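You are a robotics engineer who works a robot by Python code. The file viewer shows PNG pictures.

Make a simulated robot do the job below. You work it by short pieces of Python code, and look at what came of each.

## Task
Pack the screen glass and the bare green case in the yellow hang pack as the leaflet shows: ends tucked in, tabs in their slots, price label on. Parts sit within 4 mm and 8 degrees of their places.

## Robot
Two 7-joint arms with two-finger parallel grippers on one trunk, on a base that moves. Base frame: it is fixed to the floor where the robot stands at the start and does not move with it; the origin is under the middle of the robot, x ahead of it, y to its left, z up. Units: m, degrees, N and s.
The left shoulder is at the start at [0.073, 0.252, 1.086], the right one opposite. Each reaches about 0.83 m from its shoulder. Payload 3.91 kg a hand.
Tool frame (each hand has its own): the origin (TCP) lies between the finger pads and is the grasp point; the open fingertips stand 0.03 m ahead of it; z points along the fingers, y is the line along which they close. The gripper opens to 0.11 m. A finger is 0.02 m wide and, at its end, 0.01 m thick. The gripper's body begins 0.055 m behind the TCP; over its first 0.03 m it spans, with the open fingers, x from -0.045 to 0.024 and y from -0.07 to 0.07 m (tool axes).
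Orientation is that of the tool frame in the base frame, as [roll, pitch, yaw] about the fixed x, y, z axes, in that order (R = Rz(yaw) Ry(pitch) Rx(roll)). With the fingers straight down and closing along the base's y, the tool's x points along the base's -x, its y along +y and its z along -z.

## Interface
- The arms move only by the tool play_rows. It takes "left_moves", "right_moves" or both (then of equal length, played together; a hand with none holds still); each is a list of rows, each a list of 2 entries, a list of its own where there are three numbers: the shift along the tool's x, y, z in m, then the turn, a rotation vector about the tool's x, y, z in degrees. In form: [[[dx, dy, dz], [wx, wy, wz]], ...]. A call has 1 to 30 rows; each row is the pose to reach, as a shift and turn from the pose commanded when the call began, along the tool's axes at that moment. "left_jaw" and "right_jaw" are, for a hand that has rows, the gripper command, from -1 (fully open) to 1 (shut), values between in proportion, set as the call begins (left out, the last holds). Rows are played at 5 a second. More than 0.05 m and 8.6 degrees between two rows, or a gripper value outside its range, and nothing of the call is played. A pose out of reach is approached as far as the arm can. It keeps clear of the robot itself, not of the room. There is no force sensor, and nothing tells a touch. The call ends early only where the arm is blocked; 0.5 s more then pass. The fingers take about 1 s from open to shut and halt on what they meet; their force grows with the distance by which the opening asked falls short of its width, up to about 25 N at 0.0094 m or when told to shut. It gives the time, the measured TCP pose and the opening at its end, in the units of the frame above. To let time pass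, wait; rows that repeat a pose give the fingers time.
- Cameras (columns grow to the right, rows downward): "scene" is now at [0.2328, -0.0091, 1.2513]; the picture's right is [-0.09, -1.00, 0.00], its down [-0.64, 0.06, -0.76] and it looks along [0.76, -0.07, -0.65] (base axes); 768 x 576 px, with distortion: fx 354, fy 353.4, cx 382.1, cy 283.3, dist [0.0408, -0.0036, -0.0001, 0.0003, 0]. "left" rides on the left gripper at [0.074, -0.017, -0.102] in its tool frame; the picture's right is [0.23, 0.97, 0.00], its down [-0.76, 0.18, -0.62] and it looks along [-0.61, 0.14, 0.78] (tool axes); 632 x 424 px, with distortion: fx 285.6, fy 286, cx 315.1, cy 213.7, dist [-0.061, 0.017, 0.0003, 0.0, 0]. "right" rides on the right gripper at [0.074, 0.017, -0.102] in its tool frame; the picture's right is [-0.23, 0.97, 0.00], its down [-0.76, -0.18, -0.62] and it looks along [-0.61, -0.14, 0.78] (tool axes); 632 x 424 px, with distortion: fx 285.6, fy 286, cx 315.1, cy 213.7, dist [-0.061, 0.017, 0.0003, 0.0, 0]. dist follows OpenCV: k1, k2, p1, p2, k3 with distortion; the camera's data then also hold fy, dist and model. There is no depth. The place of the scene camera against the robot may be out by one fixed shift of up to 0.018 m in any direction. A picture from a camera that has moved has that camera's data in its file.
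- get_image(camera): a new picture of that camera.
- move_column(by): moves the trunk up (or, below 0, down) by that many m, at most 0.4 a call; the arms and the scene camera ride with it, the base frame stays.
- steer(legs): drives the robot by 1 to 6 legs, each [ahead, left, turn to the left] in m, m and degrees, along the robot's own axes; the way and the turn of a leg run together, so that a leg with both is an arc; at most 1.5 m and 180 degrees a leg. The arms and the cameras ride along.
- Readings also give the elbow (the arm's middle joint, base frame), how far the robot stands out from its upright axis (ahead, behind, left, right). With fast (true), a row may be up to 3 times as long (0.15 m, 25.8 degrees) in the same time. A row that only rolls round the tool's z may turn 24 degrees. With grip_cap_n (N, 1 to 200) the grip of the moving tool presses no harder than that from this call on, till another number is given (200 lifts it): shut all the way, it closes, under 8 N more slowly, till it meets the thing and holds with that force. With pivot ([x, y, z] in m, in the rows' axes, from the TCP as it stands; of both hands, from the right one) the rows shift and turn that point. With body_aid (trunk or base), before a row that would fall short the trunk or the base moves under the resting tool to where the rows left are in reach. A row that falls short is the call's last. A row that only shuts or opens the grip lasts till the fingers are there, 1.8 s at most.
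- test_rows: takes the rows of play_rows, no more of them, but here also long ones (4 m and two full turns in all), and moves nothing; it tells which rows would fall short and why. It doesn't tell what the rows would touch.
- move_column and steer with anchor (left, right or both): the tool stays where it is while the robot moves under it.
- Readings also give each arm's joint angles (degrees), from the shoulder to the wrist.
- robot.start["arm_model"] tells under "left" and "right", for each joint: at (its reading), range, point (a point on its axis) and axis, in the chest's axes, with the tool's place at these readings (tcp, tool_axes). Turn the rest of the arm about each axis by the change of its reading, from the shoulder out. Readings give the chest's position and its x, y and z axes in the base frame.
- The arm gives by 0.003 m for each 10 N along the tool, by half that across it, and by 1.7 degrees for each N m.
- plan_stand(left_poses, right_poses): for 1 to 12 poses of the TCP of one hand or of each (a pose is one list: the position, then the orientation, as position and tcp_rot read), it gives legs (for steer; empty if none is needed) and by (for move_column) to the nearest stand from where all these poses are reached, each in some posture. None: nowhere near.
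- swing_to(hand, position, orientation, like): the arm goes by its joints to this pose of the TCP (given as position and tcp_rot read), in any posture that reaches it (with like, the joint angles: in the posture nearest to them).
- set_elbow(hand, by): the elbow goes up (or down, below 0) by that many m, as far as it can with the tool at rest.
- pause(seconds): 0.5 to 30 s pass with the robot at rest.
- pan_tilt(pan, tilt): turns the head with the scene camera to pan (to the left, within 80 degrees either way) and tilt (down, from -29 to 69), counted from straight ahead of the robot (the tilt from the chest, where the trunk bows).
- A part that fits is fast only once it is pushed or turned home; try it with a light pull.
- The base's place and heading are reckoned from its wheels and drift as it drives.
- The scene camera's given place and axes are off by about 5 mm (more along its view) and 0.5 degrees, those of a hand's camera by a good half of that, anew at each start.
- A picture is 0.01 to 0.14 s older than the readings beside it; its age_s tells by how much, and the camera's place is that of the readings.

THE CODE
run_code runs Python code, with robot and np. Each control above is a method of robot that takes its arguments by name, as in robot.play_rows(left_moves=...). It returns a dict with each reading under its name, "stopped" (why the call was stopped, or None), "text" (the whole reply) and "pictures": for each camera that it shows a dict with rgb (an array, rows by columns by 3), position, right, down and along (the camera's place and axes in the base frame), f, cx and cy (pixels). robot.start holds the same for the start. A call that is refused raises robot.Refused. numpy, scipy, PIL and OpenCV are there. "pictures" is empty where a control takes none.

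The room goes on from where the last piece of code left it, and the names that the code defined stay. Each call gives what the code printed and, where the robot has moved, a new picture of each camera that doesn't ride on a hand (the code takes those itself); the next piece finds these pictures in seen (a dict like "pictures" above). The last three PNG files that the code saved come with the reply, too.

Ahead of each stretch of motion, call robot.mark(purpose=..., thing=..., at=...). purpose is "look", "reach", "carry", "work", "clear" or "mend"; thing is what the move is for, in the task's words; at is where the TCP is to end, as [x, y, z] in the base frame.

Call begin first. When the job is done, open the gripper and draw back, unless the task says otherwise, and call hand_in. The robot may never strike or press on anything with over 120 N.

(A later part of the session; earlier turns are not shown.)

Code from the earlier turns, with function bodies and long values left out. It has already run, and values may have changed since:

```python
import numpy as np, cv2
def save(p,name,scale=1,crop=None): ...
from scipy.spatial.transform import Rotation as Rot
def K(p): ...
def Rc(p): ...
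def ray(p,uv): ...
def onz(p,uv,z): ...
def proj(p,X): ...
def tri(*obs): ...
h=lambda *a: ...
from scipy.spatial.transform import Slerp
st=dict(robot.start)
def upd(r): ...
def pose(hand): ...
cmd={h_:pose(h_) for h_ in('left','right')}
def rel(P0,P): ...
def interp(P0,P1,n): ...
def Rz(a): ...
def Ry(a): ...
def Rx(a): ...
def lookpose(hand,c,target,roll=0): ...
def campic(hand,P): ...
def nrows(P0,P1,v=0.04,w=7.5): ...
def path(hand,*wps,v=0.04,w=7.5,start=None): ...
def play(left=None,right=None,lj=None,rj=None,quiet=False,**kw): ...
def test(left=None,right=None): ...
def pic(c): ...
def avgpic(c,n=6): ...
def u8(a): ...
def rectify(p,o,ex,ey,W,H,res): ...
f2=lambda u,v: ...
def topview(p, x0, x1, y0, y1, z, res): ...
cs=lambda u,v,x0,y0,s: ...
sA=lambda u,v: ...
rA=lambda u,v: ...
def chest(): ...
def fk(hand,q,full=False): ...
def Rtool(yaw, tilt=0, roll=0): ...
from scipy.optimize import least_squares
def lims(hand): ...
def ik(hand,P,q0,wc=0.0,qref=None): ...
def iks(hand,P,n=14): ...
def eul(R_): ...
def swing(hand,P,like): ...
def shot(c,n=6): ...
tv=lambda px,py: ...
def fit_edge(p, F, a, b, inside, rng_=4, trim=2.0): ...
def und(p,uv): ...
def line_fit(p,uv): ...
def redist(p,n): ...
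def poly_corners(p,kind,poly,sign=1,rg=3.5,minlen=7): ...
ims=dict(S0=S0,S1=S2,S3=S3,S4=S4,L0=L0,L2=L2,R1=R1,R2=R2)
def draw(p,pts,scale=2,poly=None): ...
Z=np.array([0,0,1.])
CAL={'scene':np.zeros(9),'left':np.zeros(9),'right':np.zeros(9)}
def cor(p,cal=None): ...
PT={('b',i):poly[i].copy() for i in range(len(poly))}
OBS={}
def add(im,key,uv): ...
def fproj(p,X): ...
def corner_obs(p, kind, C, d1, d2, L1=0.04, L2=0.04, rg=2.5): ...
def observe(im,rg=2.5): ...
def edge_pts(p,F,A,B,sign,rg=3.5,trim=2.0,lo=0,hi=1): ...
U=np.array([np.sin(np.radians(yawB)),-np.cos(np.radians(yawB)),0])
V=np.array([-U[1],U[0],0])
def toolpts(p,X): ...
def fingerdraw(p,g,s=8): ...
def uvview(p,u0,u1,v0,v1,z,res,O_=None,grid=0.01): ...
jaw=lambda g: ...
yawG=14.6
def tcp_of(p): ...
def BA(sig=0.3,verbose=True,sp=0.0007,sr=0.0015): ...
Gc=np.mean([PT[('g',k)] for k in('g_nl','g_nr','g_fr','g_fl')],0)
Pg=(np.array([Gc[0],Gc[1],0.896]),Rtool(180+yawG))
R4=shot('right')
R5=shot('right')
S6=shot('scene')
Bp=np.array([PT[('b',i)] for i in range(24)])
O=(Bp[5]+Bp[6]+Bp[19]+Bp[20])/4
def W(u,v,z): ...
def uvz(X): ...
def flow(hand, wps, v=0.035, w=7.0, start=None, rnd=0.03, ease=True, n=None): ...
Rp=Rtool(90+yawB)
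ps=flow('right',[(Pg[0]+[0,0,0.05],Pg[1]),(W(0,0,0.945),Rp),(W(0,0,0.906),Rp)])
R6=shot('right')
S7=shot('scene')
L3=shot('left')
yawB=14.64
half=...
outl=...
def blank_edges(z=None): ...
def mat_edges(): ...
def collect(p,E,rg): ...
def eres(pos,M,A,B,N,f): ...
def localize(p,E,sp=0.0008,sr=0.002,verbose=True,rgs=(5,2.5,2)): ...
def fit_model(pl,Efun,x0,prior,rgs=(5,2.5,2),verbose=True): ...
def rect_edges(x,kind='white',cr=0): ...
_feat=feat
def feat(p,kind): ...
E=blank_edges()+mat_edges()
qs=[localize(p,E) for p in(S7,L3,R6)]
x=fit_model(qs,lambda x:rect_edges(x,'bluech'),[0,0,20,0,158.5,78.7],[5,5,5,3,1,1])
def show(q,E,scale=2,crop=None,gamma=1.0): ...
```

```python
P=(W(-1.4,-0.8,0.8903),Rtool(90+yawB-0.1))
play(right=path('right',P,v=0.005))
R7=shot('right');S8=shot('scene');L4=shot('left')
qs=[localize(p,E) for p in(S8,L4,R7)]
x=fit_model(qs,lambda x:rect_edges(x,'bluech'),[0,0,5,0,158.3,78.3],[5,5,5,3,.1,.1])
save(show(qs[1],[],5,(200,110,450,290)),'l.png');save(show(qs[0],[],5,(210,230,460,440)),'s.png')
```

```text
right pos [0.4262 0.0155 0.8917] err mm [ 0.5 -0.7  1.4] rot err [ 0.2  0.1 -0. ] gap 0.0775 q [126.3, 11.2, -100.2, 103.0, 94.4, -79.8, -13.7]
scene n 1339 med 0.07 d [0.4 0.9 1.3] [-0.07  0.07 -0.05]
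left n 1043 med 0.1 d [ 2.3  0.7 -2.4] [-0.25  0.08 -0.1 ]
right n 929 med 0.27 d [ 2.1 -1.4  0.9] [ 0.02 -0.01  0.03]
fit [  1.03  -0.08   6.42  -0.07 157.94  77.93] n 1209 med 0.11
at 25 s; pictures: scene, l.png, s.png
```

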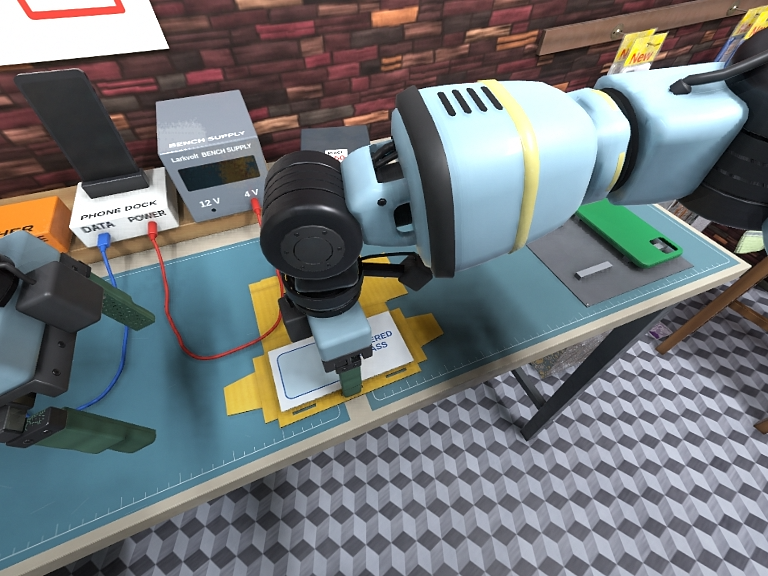

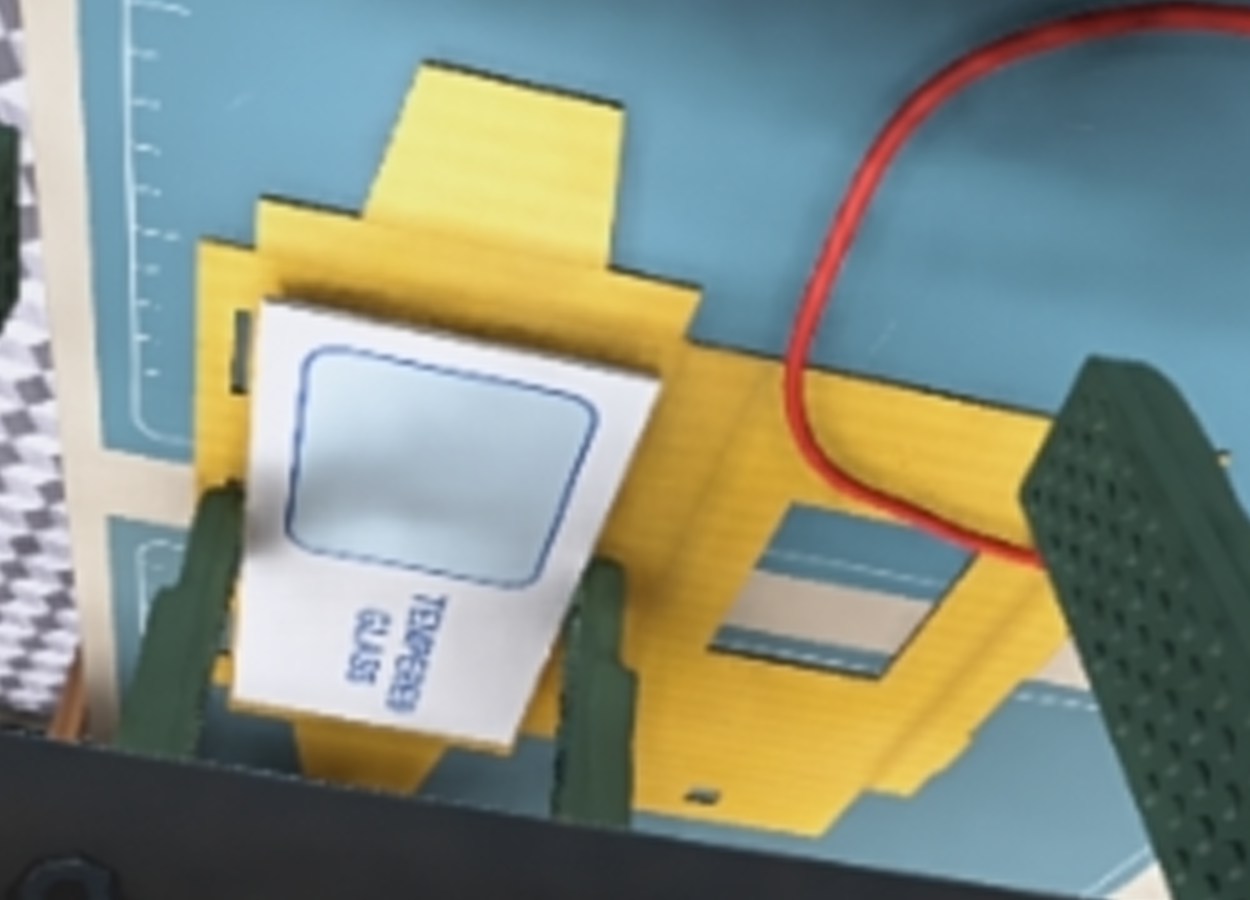

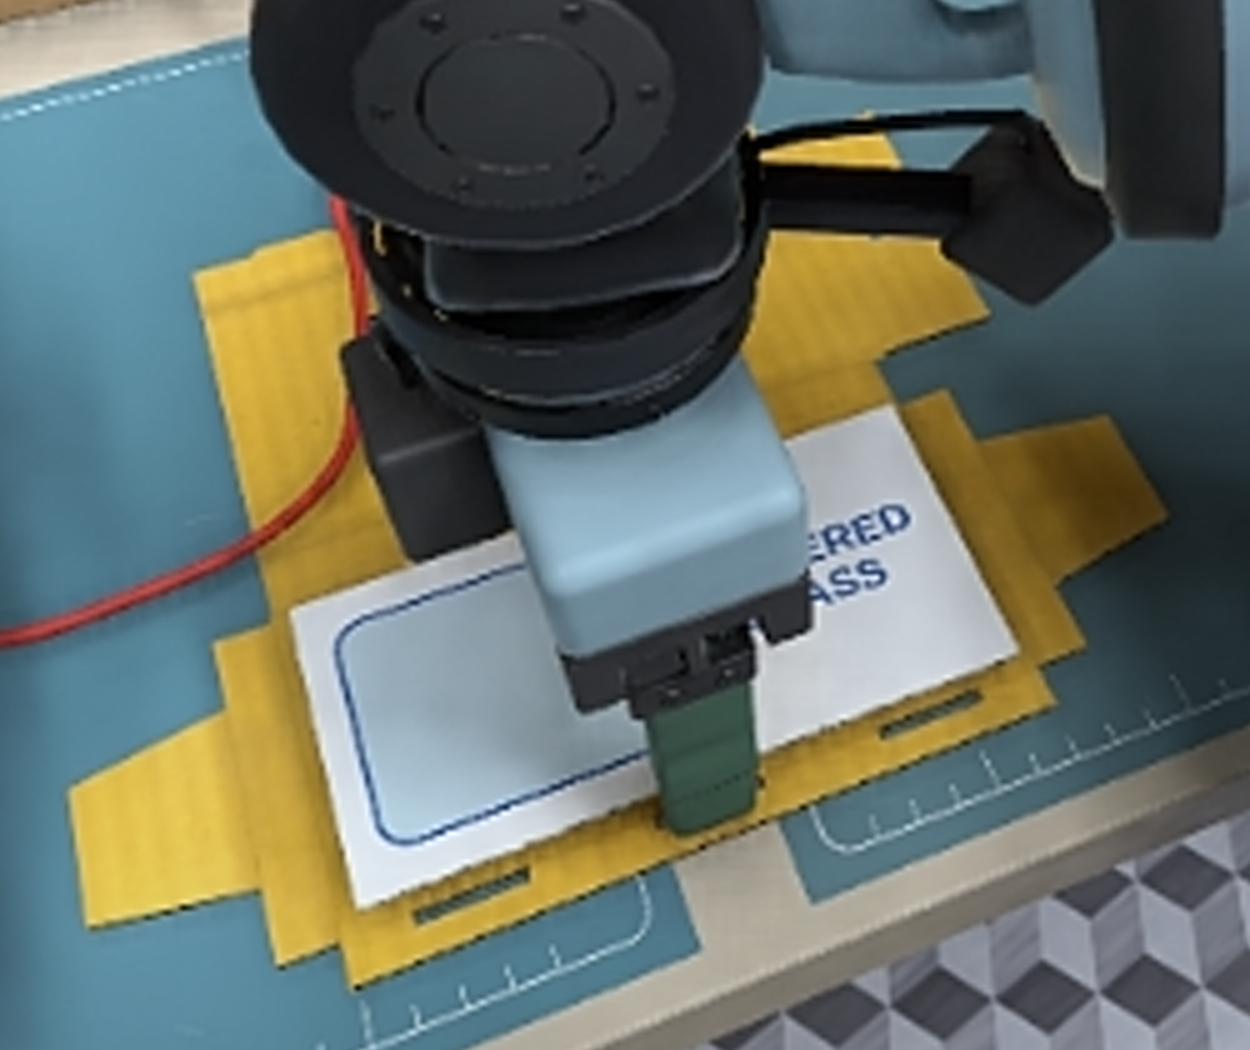

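```python
P=(W(-1.8,-0.8,0.8925),P[1])
play(right=[P])
robot.mark(purpose='clear',thing='screen glass',at=W(-1.8,-0.8,0.94).tolist())
play(rj=jaw(0.086))
Cc=Gc+U*0.0947; Cc[2]=0.879
Pc1=(np.array([Cc[0],Cc[1],0.93]),Rtool(180+yawG))
ps=flow('right',[(W(-1.8,-0.8,0.95),P[1]),(Pc1[0]+[0,0,0.03],Pc1[1]),Pc1]); print(len(ps),test(right=ps))
robot.mark(purpose='reach',thing='green case',at=[Cc[0],Cc[1],0.9])
play(right=ps)
R8=shot('right');S9=shot('scene');L5=shot('left')
qs=[localize(p,E) for p in(S9,L5)]
x=fit_model(qs,lambda x:rect_edges(x,'bluech'),[0,0,3,0,158.,78.],[5,5,5,3,.1,.1])
save(u8(R8['rgb']),'r.png',2);save(show(qs[0],[],5,(210,230,460,440)),'s.png')
```

```text
right pos [0.4265 0.0173 0.8931] err mm [0.9 0.7 0.6] rot err [ 0.1  0.1 -0. ] gap 0.0775 q [126.3, 11.1, -100.0, 103.0, 94.5, -79.9, -13.6]
18 right hand would fall short: row 17, 18 (row 17: joint 7 at its end (1 is at the shoulder); short by 0.009 m and 1.0 degrees; another posture of the arm reaches the last pose; with body_aid the robot looks for a place from which the rows are in reach)
right pos [ 0.5845 -0.4244  0.9514] err mm [-1.8  6.4 21.4] rot err [-0.   0.2 -1. ] gap 0.0863 q [122.3, 54.6, -87.4, 75.2, 90.5, -95.2, -172.9]
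scene n 1810 med 0.06 d [0.6 0.4 1.7] [-0.04  0.1  -0.04]
left n 1132 med 0.11 d [ 2.4  0.6 -2.2] [-0.24  0.09 -0.1 ]
fit [ -0.    -0.18   2.85  -0.18 157.97  77.96] n 687 med 0.07
at 30 s; pictures: scene, r.png, s.png
```

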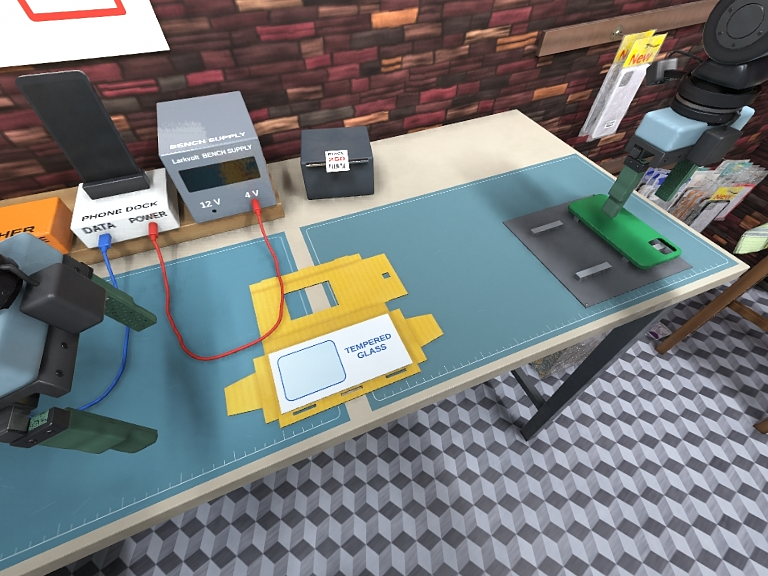

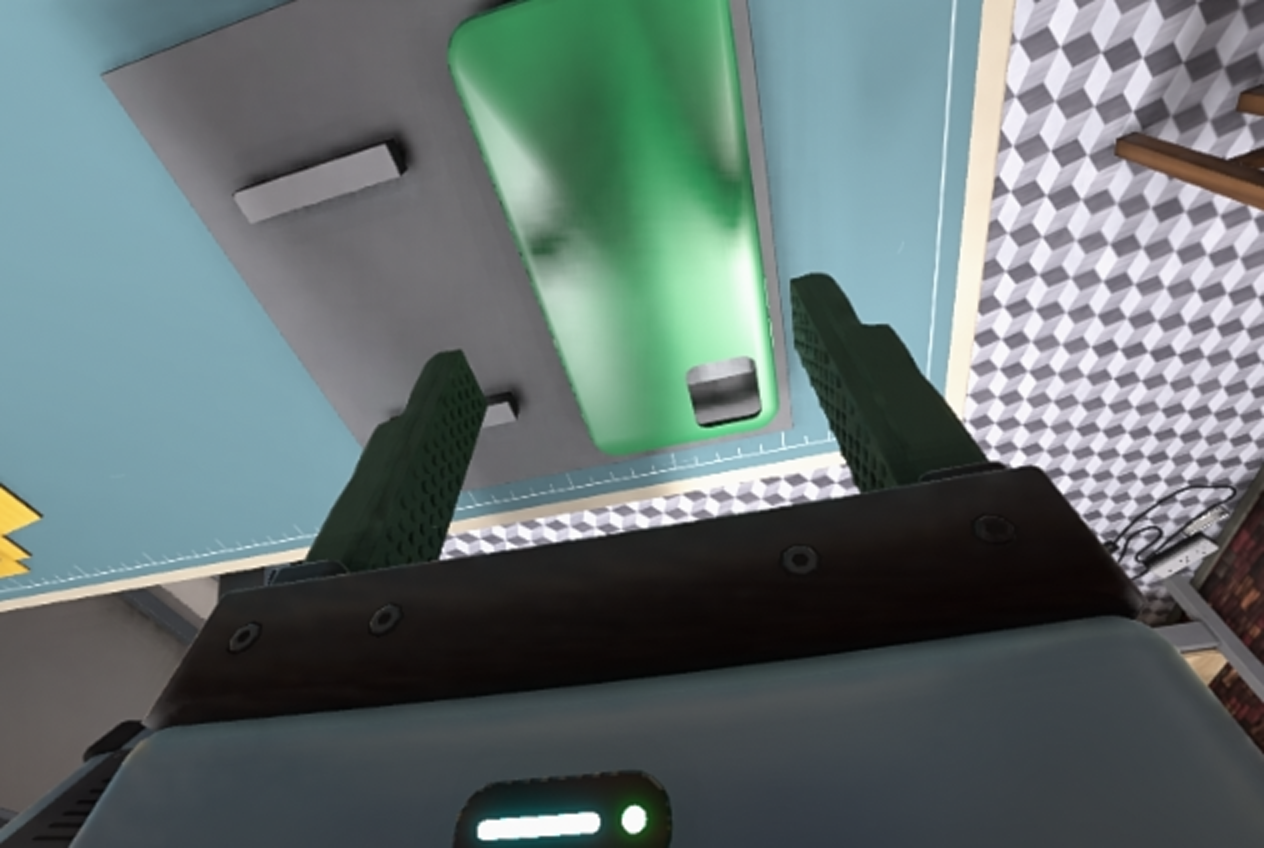

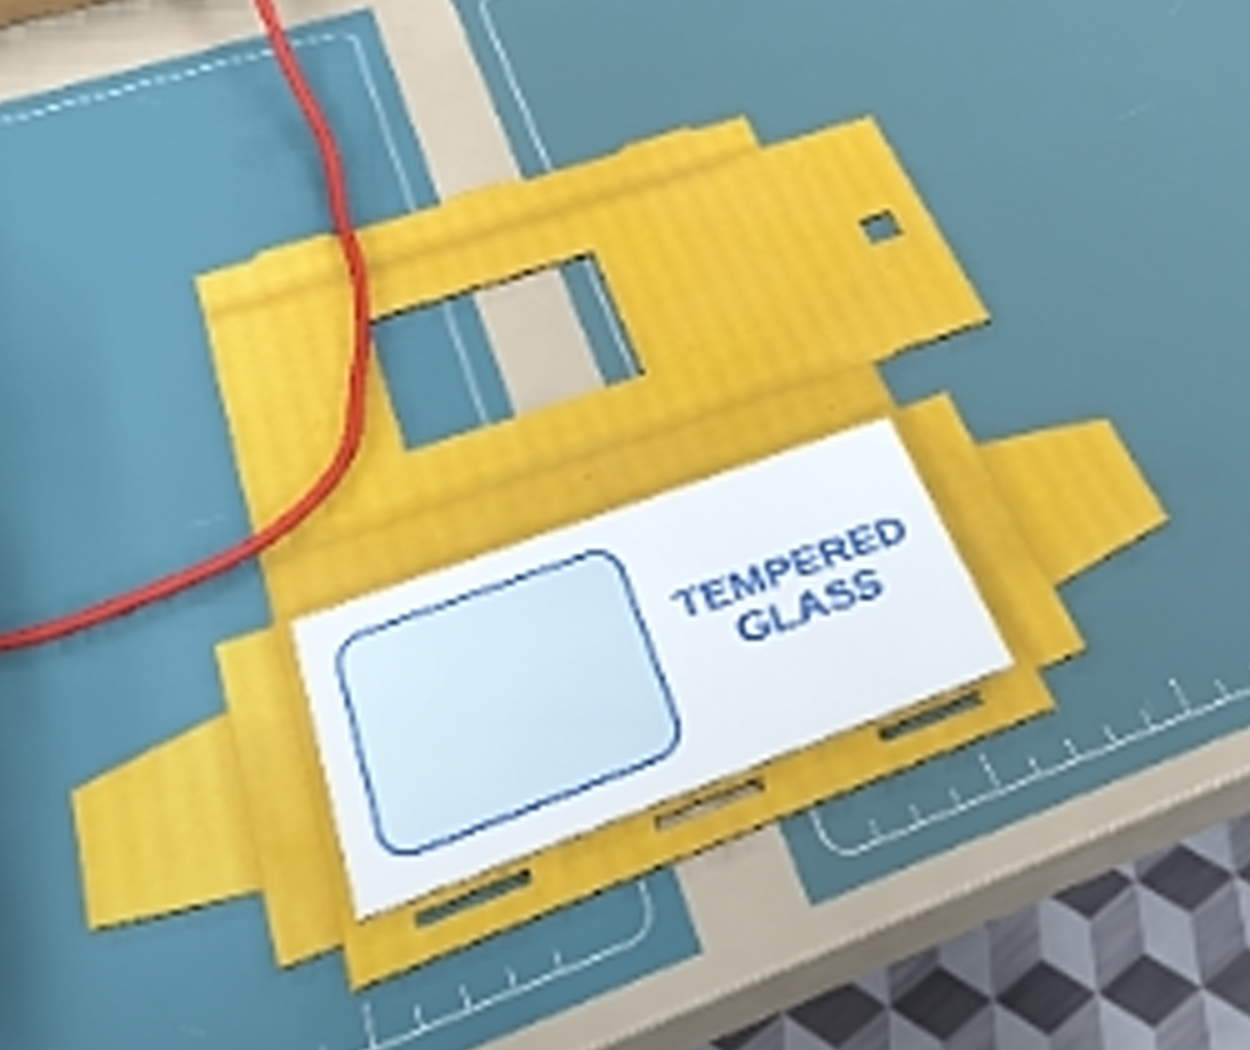

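```python
print(uvz(Cc))
m_=PT[('m','mr_nl')]; U_=PT[('m','mr_fr')]-PT[('m','mr_fl')];U_[2]=0;U_/=np.linalg.norm(U_)
E2=E+[(m_+U_*t,m_+U_*(t+0.08),'blue',1) for t in(0.3,0.38,0.46)]
q8=localize(R8,E2); q9=qs[0]
c0=uvz(Cc)
x=fit_model([q8],lambda x:rect_edges(x,'green',12),[c0[0],c0[1],14,90,155,75],[5,5,.01,3,2,2])
save(show(q8,rect_edges(x,'green',12)),'r.png'); xc=x
cmd['right']=pose('right')
for dy in(0,1.5,2.5):
    Pc=(W(xc[0],xc[1],0.90),Rtool(180+yawG-dy)); print(dy,test(right=path('right',Pc,v=0.02)), ik('right',Pc,st['right_joint angles'])[0].round(1))
```

```text
[471.7  41.5  17.3]
right n 438 med 0.08 d [-0.2 -0.2 -0.4] [ 0.04  0.06 -0.11]
fit [471.78  39.9   14.    89.84 155.76  76.29] n 453 med 0.09
0 right hand would fall short: row 1, 2, 3 (row 1: joint 7 at its end (1 is at the shoulder); short by 0.006 m and 0.0 degrees; another posture of the arm reaches the last pose; with body_aid the robot looks for a place from which the rows are in reach) [ 120.3   55.4  -93.3   76.5   90.   -87.1 -172. ]
1.5 right hand would fall short: row 3 (row 3: joint 7 at its end (1 is at the shoulder); short by 0.004 m and 0.0 degrees; another posture of the arm reaches the last pose; with body_aid the robot looks for a place from which the rows are in reach) [ 119.5   55.2  -92.1   75.6   90.   -87.8 -172. ]
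2.5 every row is in reach [ 119.    55.   -91.3   74.9   90.   -88.2 -172. ]
at 30 s; pictures: scene, r.png
```

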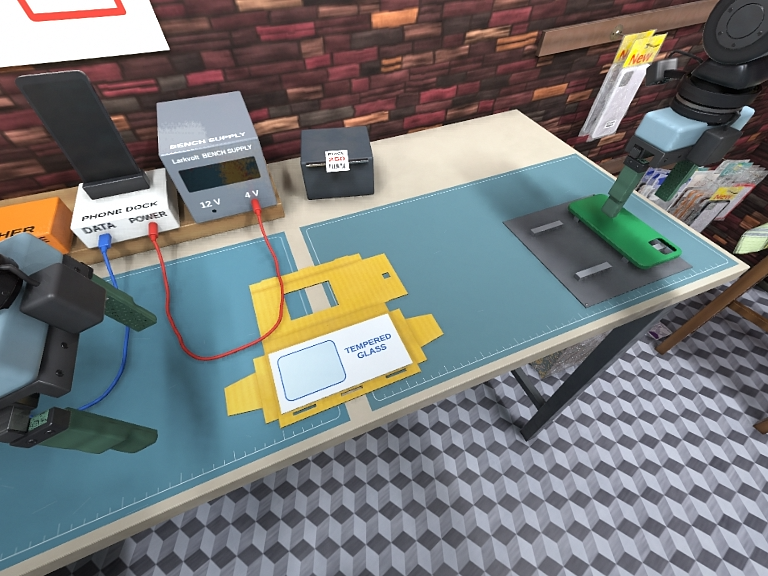

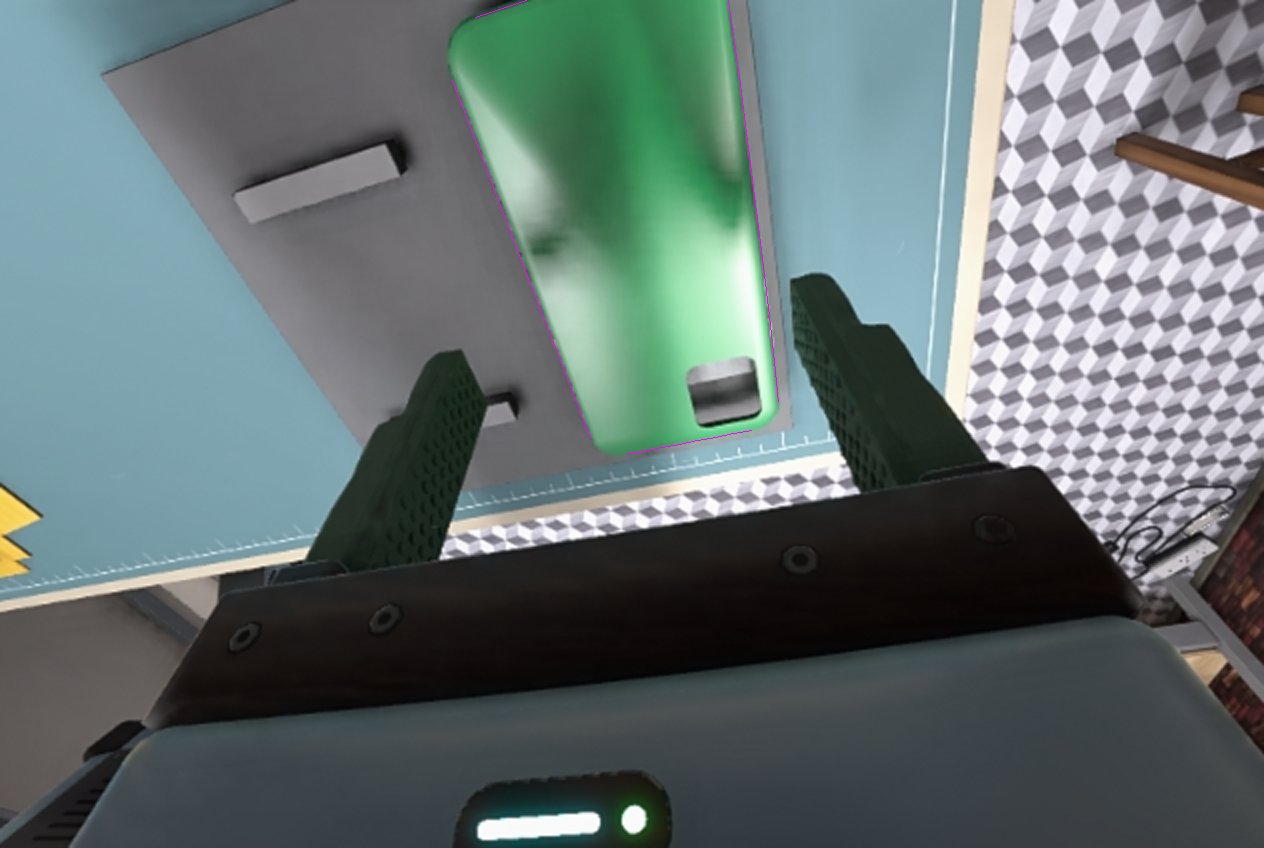

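```python
Pc=(W(xc[0],xc[1]-1,0.9008),Rtool(180+yawG-3))
play(right=path('right',(Pc[0]+[0,0,0.02],Pc[1]),v=0.015))
R9=shot('right'); q=localize(R9,E2); print(tcp_of(R9)[0]-cmd['right'][0])
x=fit_model([q],lambda x:rect_edges(x,'green',12),xc,[5,5,.01,3,.3,.3])
```

```text
right pos [ 0.5832 -0.4329  0.9201] err mm [-0.5 -1.3 -0.7] rot err [-0. -0.  0.] gap 0.0863 q [119.0, 55.4, -87.6, 75.4, 89.2, -91.6, -171.7]
right n 185 med 0.21 d [-2.3 -0.1  0.5] [-0.22  0.03 -0.05]
[-0.001  -0.0007  0.0004]
fit [471.64  38.04  14.    89.87 155.76  76.17] n 402 med 0.1
at 31 s; pictures: scene
```

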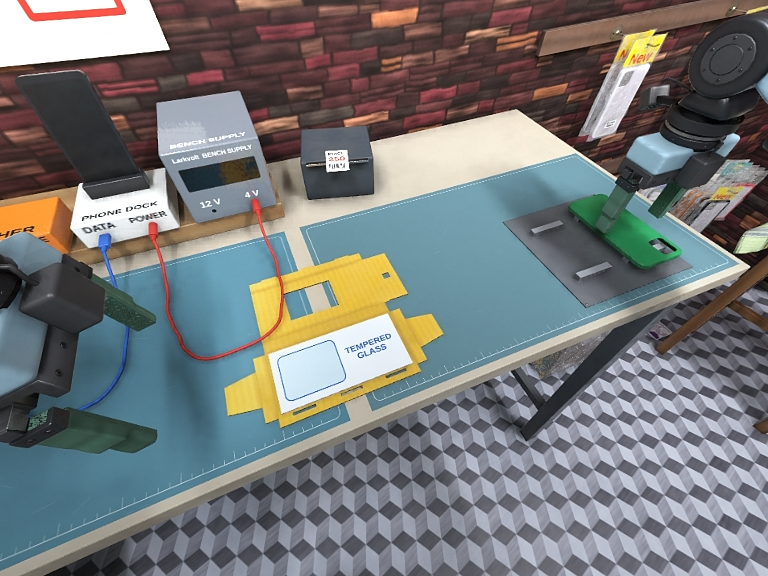

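```python
ps=path('right',Pc,v=0.01); t=test(right=ps); print(t)
assert t.startswith('every')
play(right=ps)
play(rj=jaw(0.0715)); print(st['right_finger_gap'])
ps=flow('right',[(Pc[0]+[0,0,0.045],Rtool(180+yawG-5)),(W(0,-0.5,0.945),Rp),(W(0,-0.5,0.908),Rp)]); t=test(right=ps); print(len(ps),t)
assert t.startswith('every') and 0.073<st['right_finger_gap']<0.079
robot.mark(purpose='carry',thing='green case',at=W(0,0,0.896).tolist())
play(right=ps)
R10=shot('right');S10=shot('scene');L6=shot('left')
qs=[localize(p,E) for p in(S10,L6,R10)]
x=fit_model(qs[2:],lambda x:rect_edges(x,'green',12),[0,0,21.5,0,155.8,76.2],[5,5,.5,3,.3,.3])
save(show(qs[2],rect_edges(x,'green',12)),'r.png');save(show(qs[0],rect_edges(x,'green',12),5,(210,230,460,440)),'s.png');save(show(qs[1],rect_edges(x,'green',12),5,(200,110,450,290)),'l.png')
```

```text
every row is in reach
right pos [ 0.5837 -0.4321  0.9016] err mm [-0.  -0.5  0.8] rot err [-0. -0.  0.] gap 0.0863 q [116.8, 55.4, -87.7, 75.4, 88.4, -89.4, -171.8]
0.0768
18 every row is in reach
right pos [0.4274 0.0154 0.9069] err mm [ 1.1  0.5 -1.1] rot err [ 0.1 -0.3 -0. ] gap 0.0768 q [119.9, 12.2, -90.6, 103.4, 89.6, -89.4, -13.4]
scene n 1295 med 0.06 d [0.4 0.9 1.3] [-0.08  0.07 -0.05]
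left n 1011 med 0.11 d [ 2.4  0.7 -2.2] [-0.25  0.11 -0.1 ]
right n 1026 med 0.22 d [ 1.4 -1.9  0.8] [0.09 0.13 0.09]
fit [  0.01  -0.26  21.5    1.52 155.8   76.2 ] n 46 med 0.15
at 36 s; pictures: scene, r.png, s.png, l.png
```

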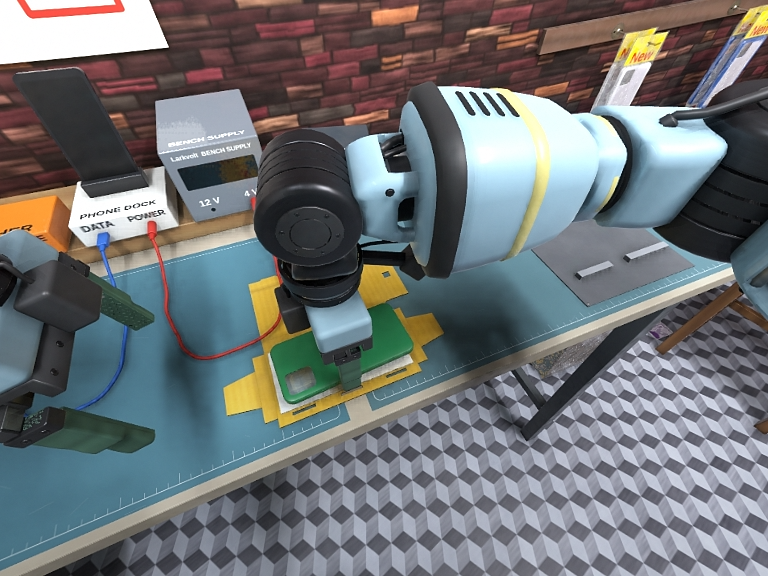

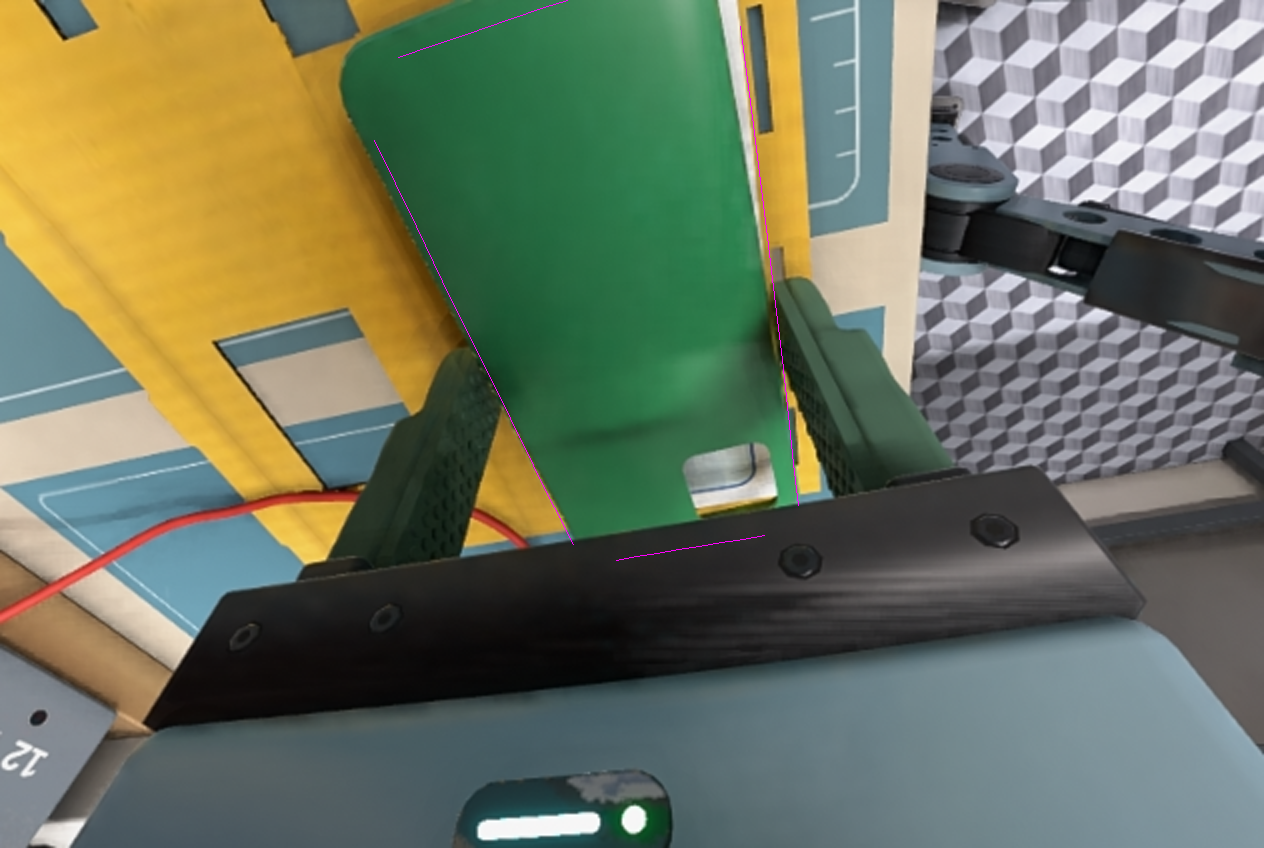

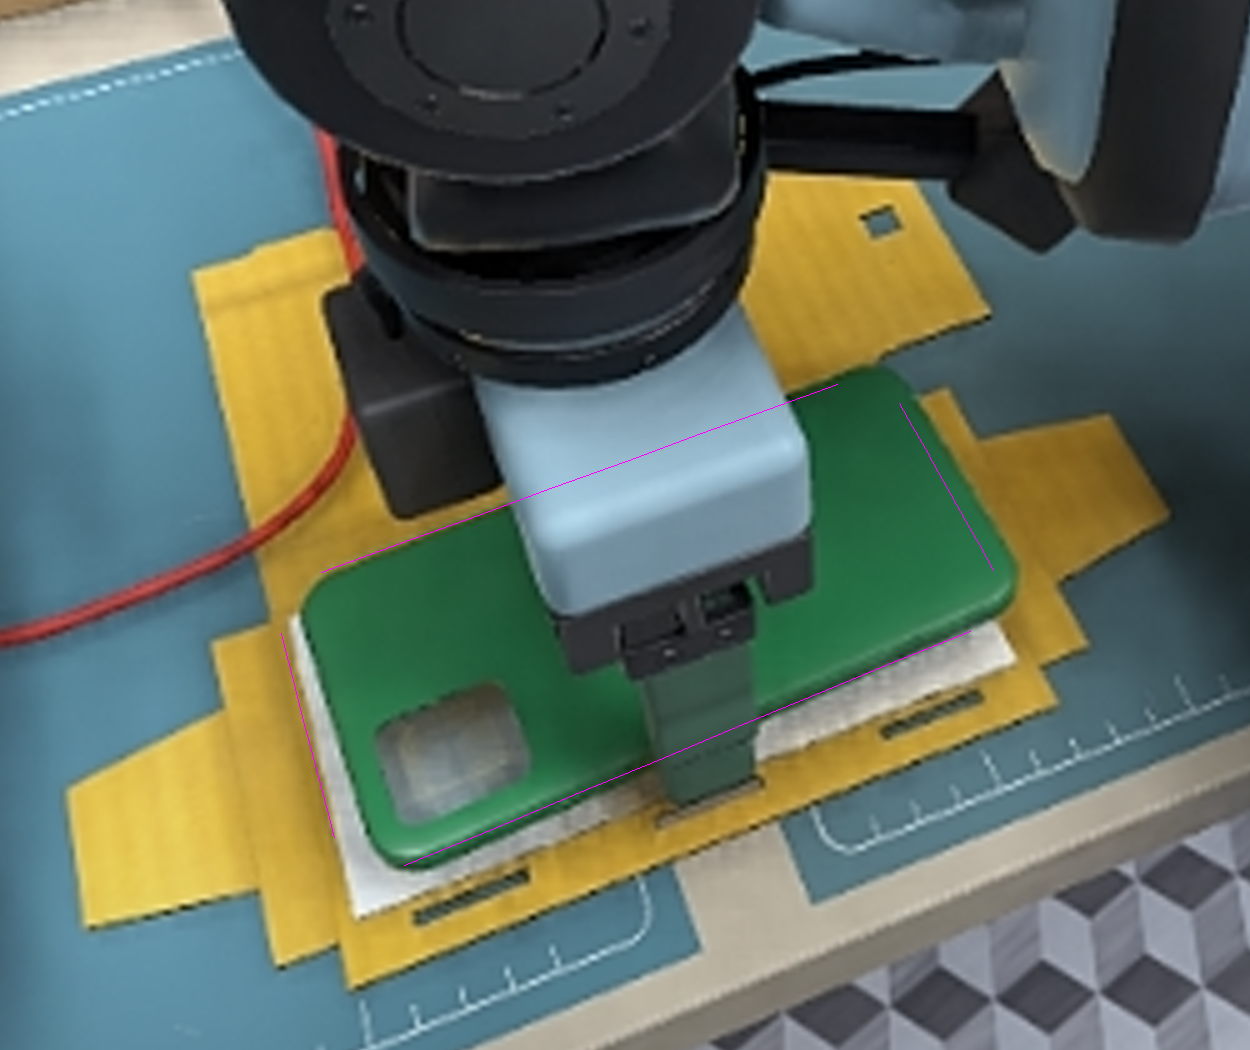

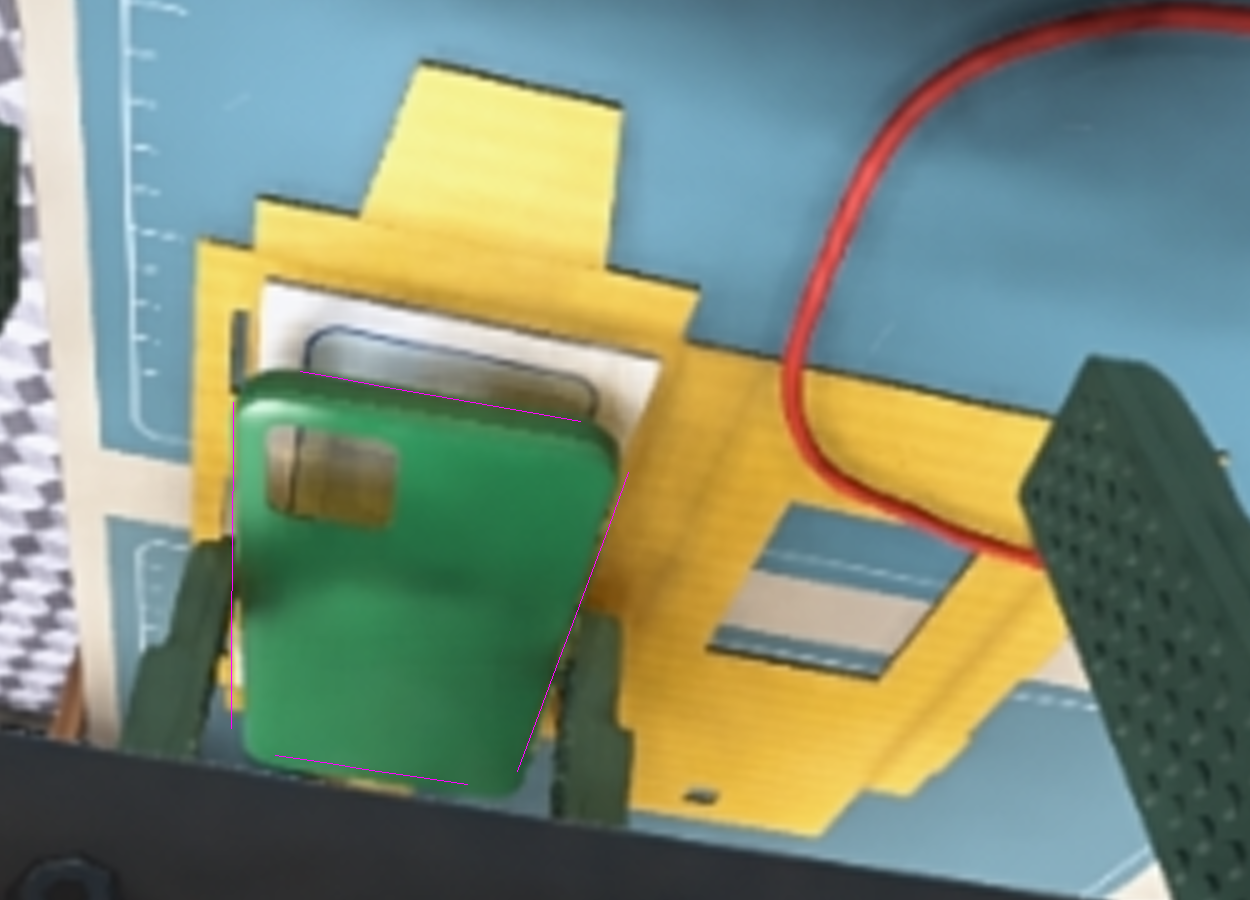

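```python
def fit_model2(pl,Efun,x0,prior,rgs=(8,4,2.5),verbose=True):
    x0=np.array(x0,float);x=x0.copy();prior=np.array(prior,float)
    for rg in rgs:
        D=[]
        for j,p in enumerate(pl):
            Fs={}
            for i,(a,b,kind,sg) in enumerate(Efun(x,p)):
                if kind not in Fs: Fs[kind]=feat(p,kind)
                e=edge_pts(p,Fs[kind],a,b,sg,rg)
                if len(e)>=3: n=und(p,e);D.append((j,i,np.c_[n,np.ones(len(n))]))
        def res(x):
            Es=[Efun(x,p) for p in pl]
            return np.r_[np.concatenate([eres(pl[j]['position'],Rc(pl[j]),Es[j][i][0][None],Es[j][i][1][None],N,pl[j]['f']) for j,i,N in D])/1.5,(x-x0)/prior*0.3]
        s=least_squares(res,x,loss='cauchy',f_scale=0.35*max(1,rg/2.5));x=s.x
    if verbose: print('fit',x.round(2),'n',len(s.fun),'med',np.median(np.abs(s.fun*1.5)).round(2))
    return x
def case_edges(x,p,cr=13):
    u,v,zt,a,L_,W_,Hh,r=x;c,s=np.cos(np.radians(a)),np.sin(np.radians(a))
    cen=W(u,v,O[2]+zt/1000);ex=U*c+V*s;ey=-U*s+V*c;out=[]
    for n,t,hn,ht in((-ey,ex,W_/2,L_/2),(ex,ey,L_/2,W_/2),(ey,-ex,W_/2,L_/2),(-ex,-ey,L_/2,W_/2)):
        facing=(p['position']-cen)@n>hn/1000
        C=cen+n*(hn-r)/1000-Z*((Hh-r) if facing else r)/1000
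        d=C-p['position'];d-=t*(d@t);d/=np.linalg.norm(d);m=np.cross(d,t);m*=np.sign(m@n)
        C=C+m*r/1000
        out.append((C-t*(ht-cr)/1000,C+t*(ht-cr)/1000,'grn',1))
    return out
_feat2=feat
def feat(p,kind):
    if kind=='grn':
        a=p['rgb'].astype(np.float32); return 300*(a[...,1]-np.maximum(a[...,0],a[...,2]*0.9))/(a.sum(2)+30)
    return _feat2(p,kind)
x=fit_model2(qs,case_edges,[3,0.5,24,3,155.8,76,10,2.5],[5,5,2,3,1,1,.5,.5]); xcase=x
save(show(qs[2],case_edges(x,qs[2])),'r.png');save(show(qs[0],case_edges(x,qs[0]),5,(210,230,460,440)),'s.png');save(show(qs[1],case_edges(x,qs[1]),5,(200,110,450,290)),'l.png')
```

```text
fit [  5.7    1.05  22.51   3.34 155.76  75.73   7.44   1.97] n 922 med 0.18
at 36 s; pictures: r.png, s.png, l.png
```

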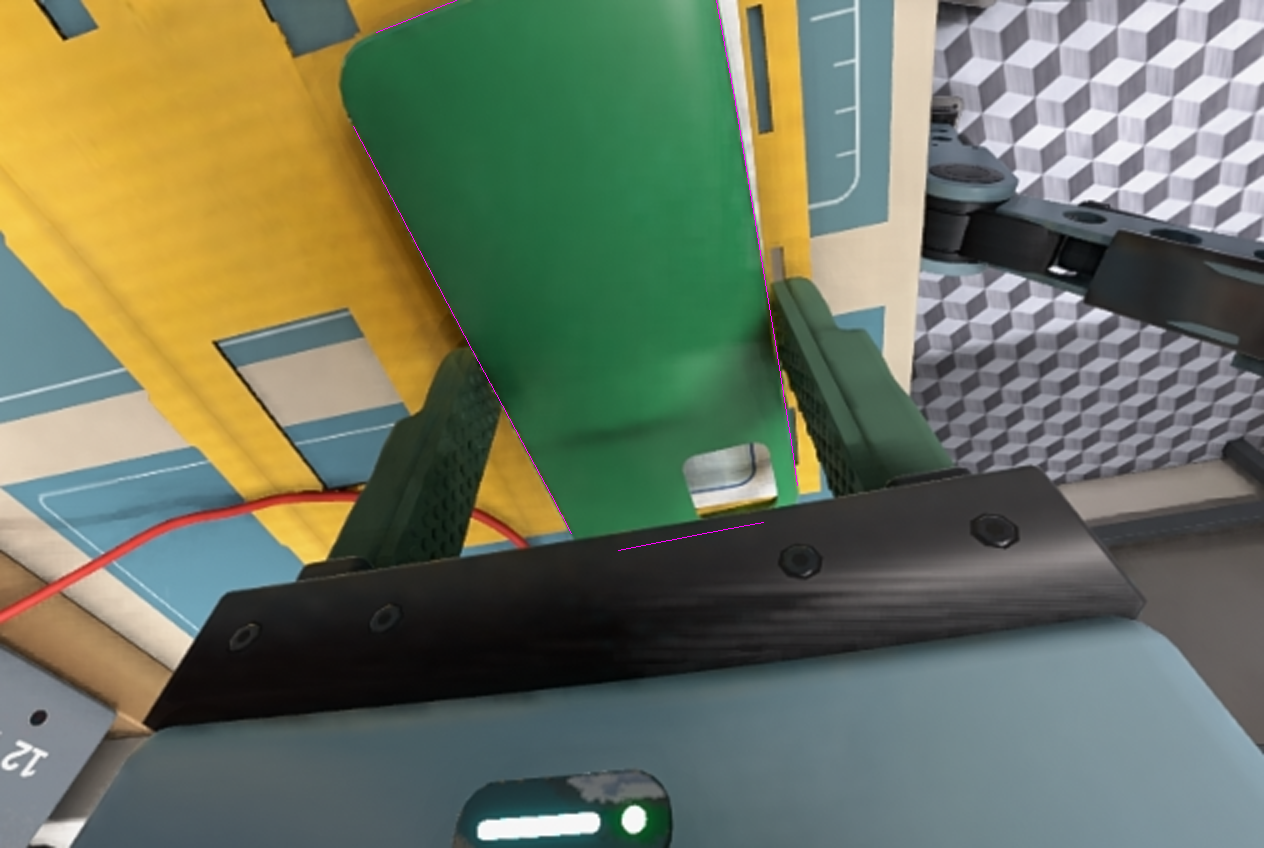

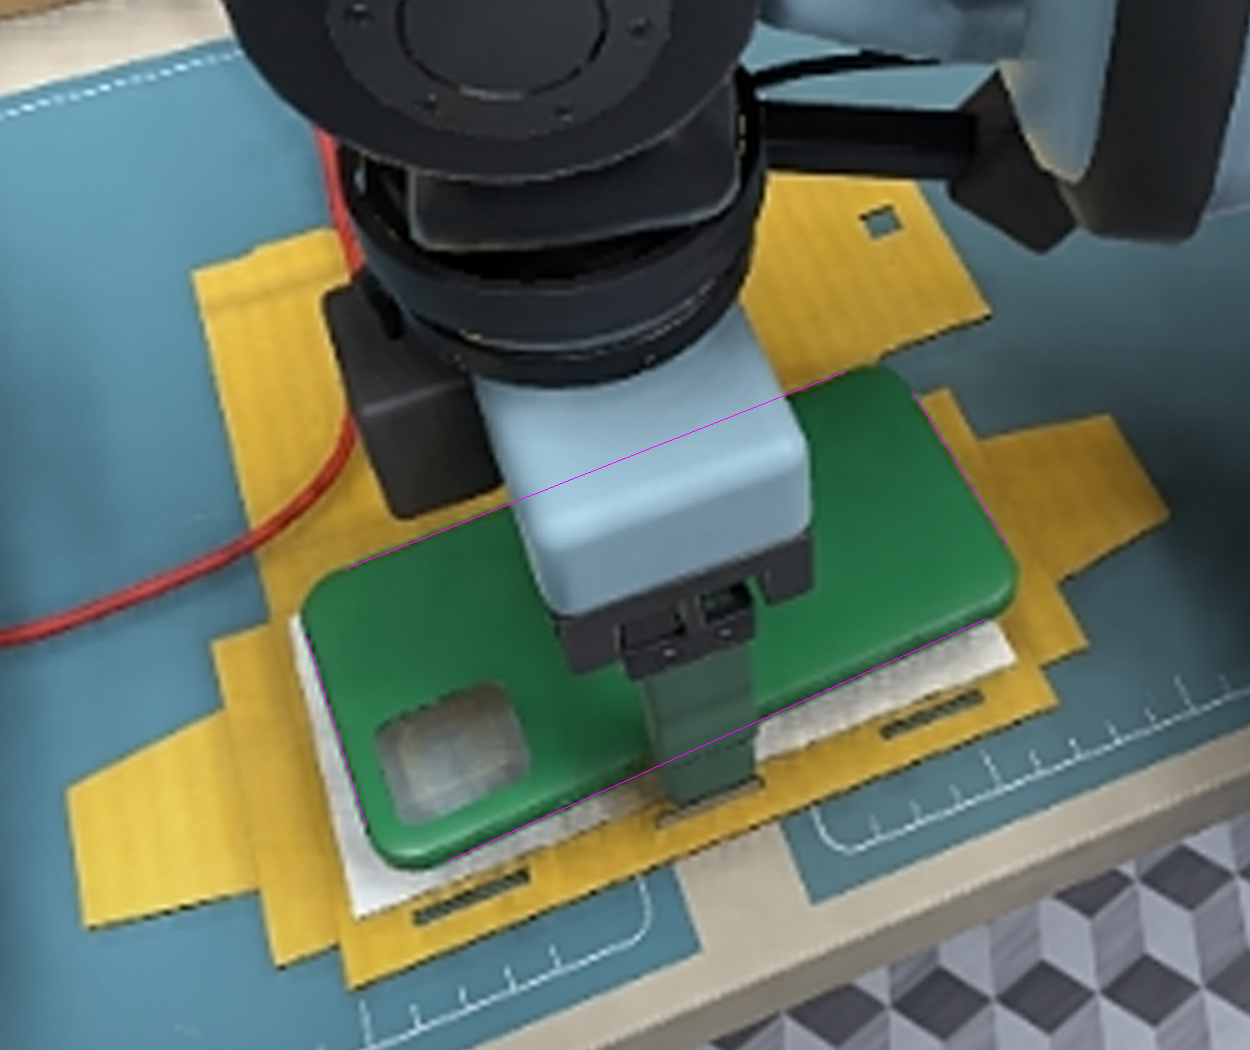

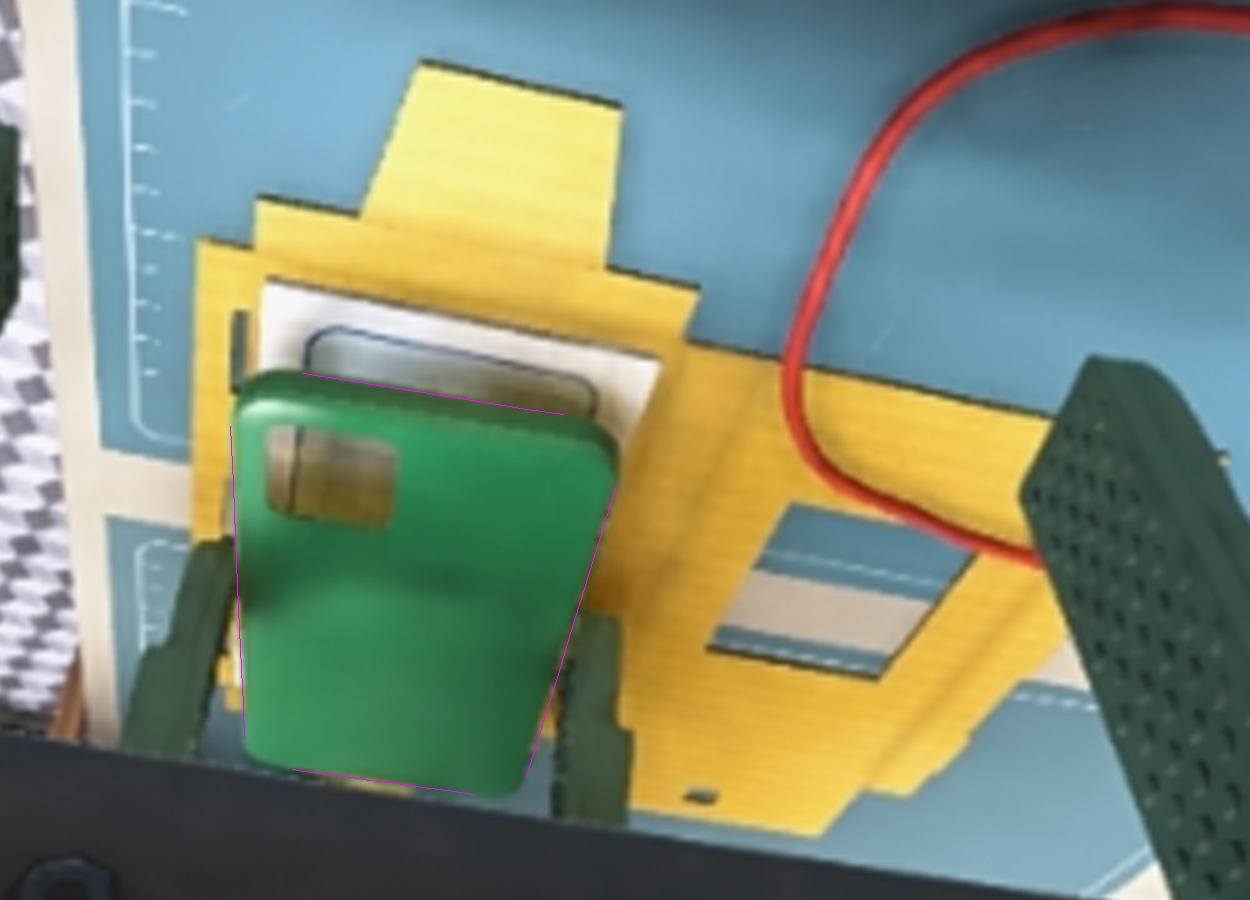

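```python
Rq=Rtool(90+yawB-3.3)
P=(W(-5.7,-1.3,0.8985),Rq)
play(right=[(W(-2.8,-0.9,0.9065),Rtool(90+yawB-1.6)),(W(-5.7,-1.3,0.9035),Rq),(W(-5.7,-1.3,0.9005),Rq),P])
R11=shot('right');S11=shot('scene');L7=shot('left')
qs=[localize(p,E) for p in(S11,L7,R11)]
x=fit_model2(qs,case_edges,[0,0,13,0,155.8,75.7,7.5,2],[5,5,2,3,.2,.2,.2,.2],rgs=(4,2.5))
save(show(qs[0],[],5,(210,230,460,440)),'s.png');save(show(qs[1],[],5,(200,110,450,290)),'l.png')
```

```text
right pos [0.4255 0.0201 0.8972] err mm [ 1.4 -0.1 -1.3] rot err [ 0.1 -0.3 -0. ] gap 0.0768 q [118.9, 11.4, -91.2, 103.0, 88.5, -88.9, -9.6]
scene n 1316 med 0.06 d [0.3 1.  1.4] [-0.09  0.06 -0.06]
left n 1031 med 0.1 d [ 2.3  0.8 -2.3] [-0.26  0.1  -0.09]
right n 828 med 0.2 d [ 2.7 -0.5  1.8] [0.08 0.25 0.02]
fit [  0.86   0.17  13.33  -0.12 155.84  75.83   7.06   1.85] n 937 med 0.21
at 37 s; pictures: scene, s.png, l.png
```

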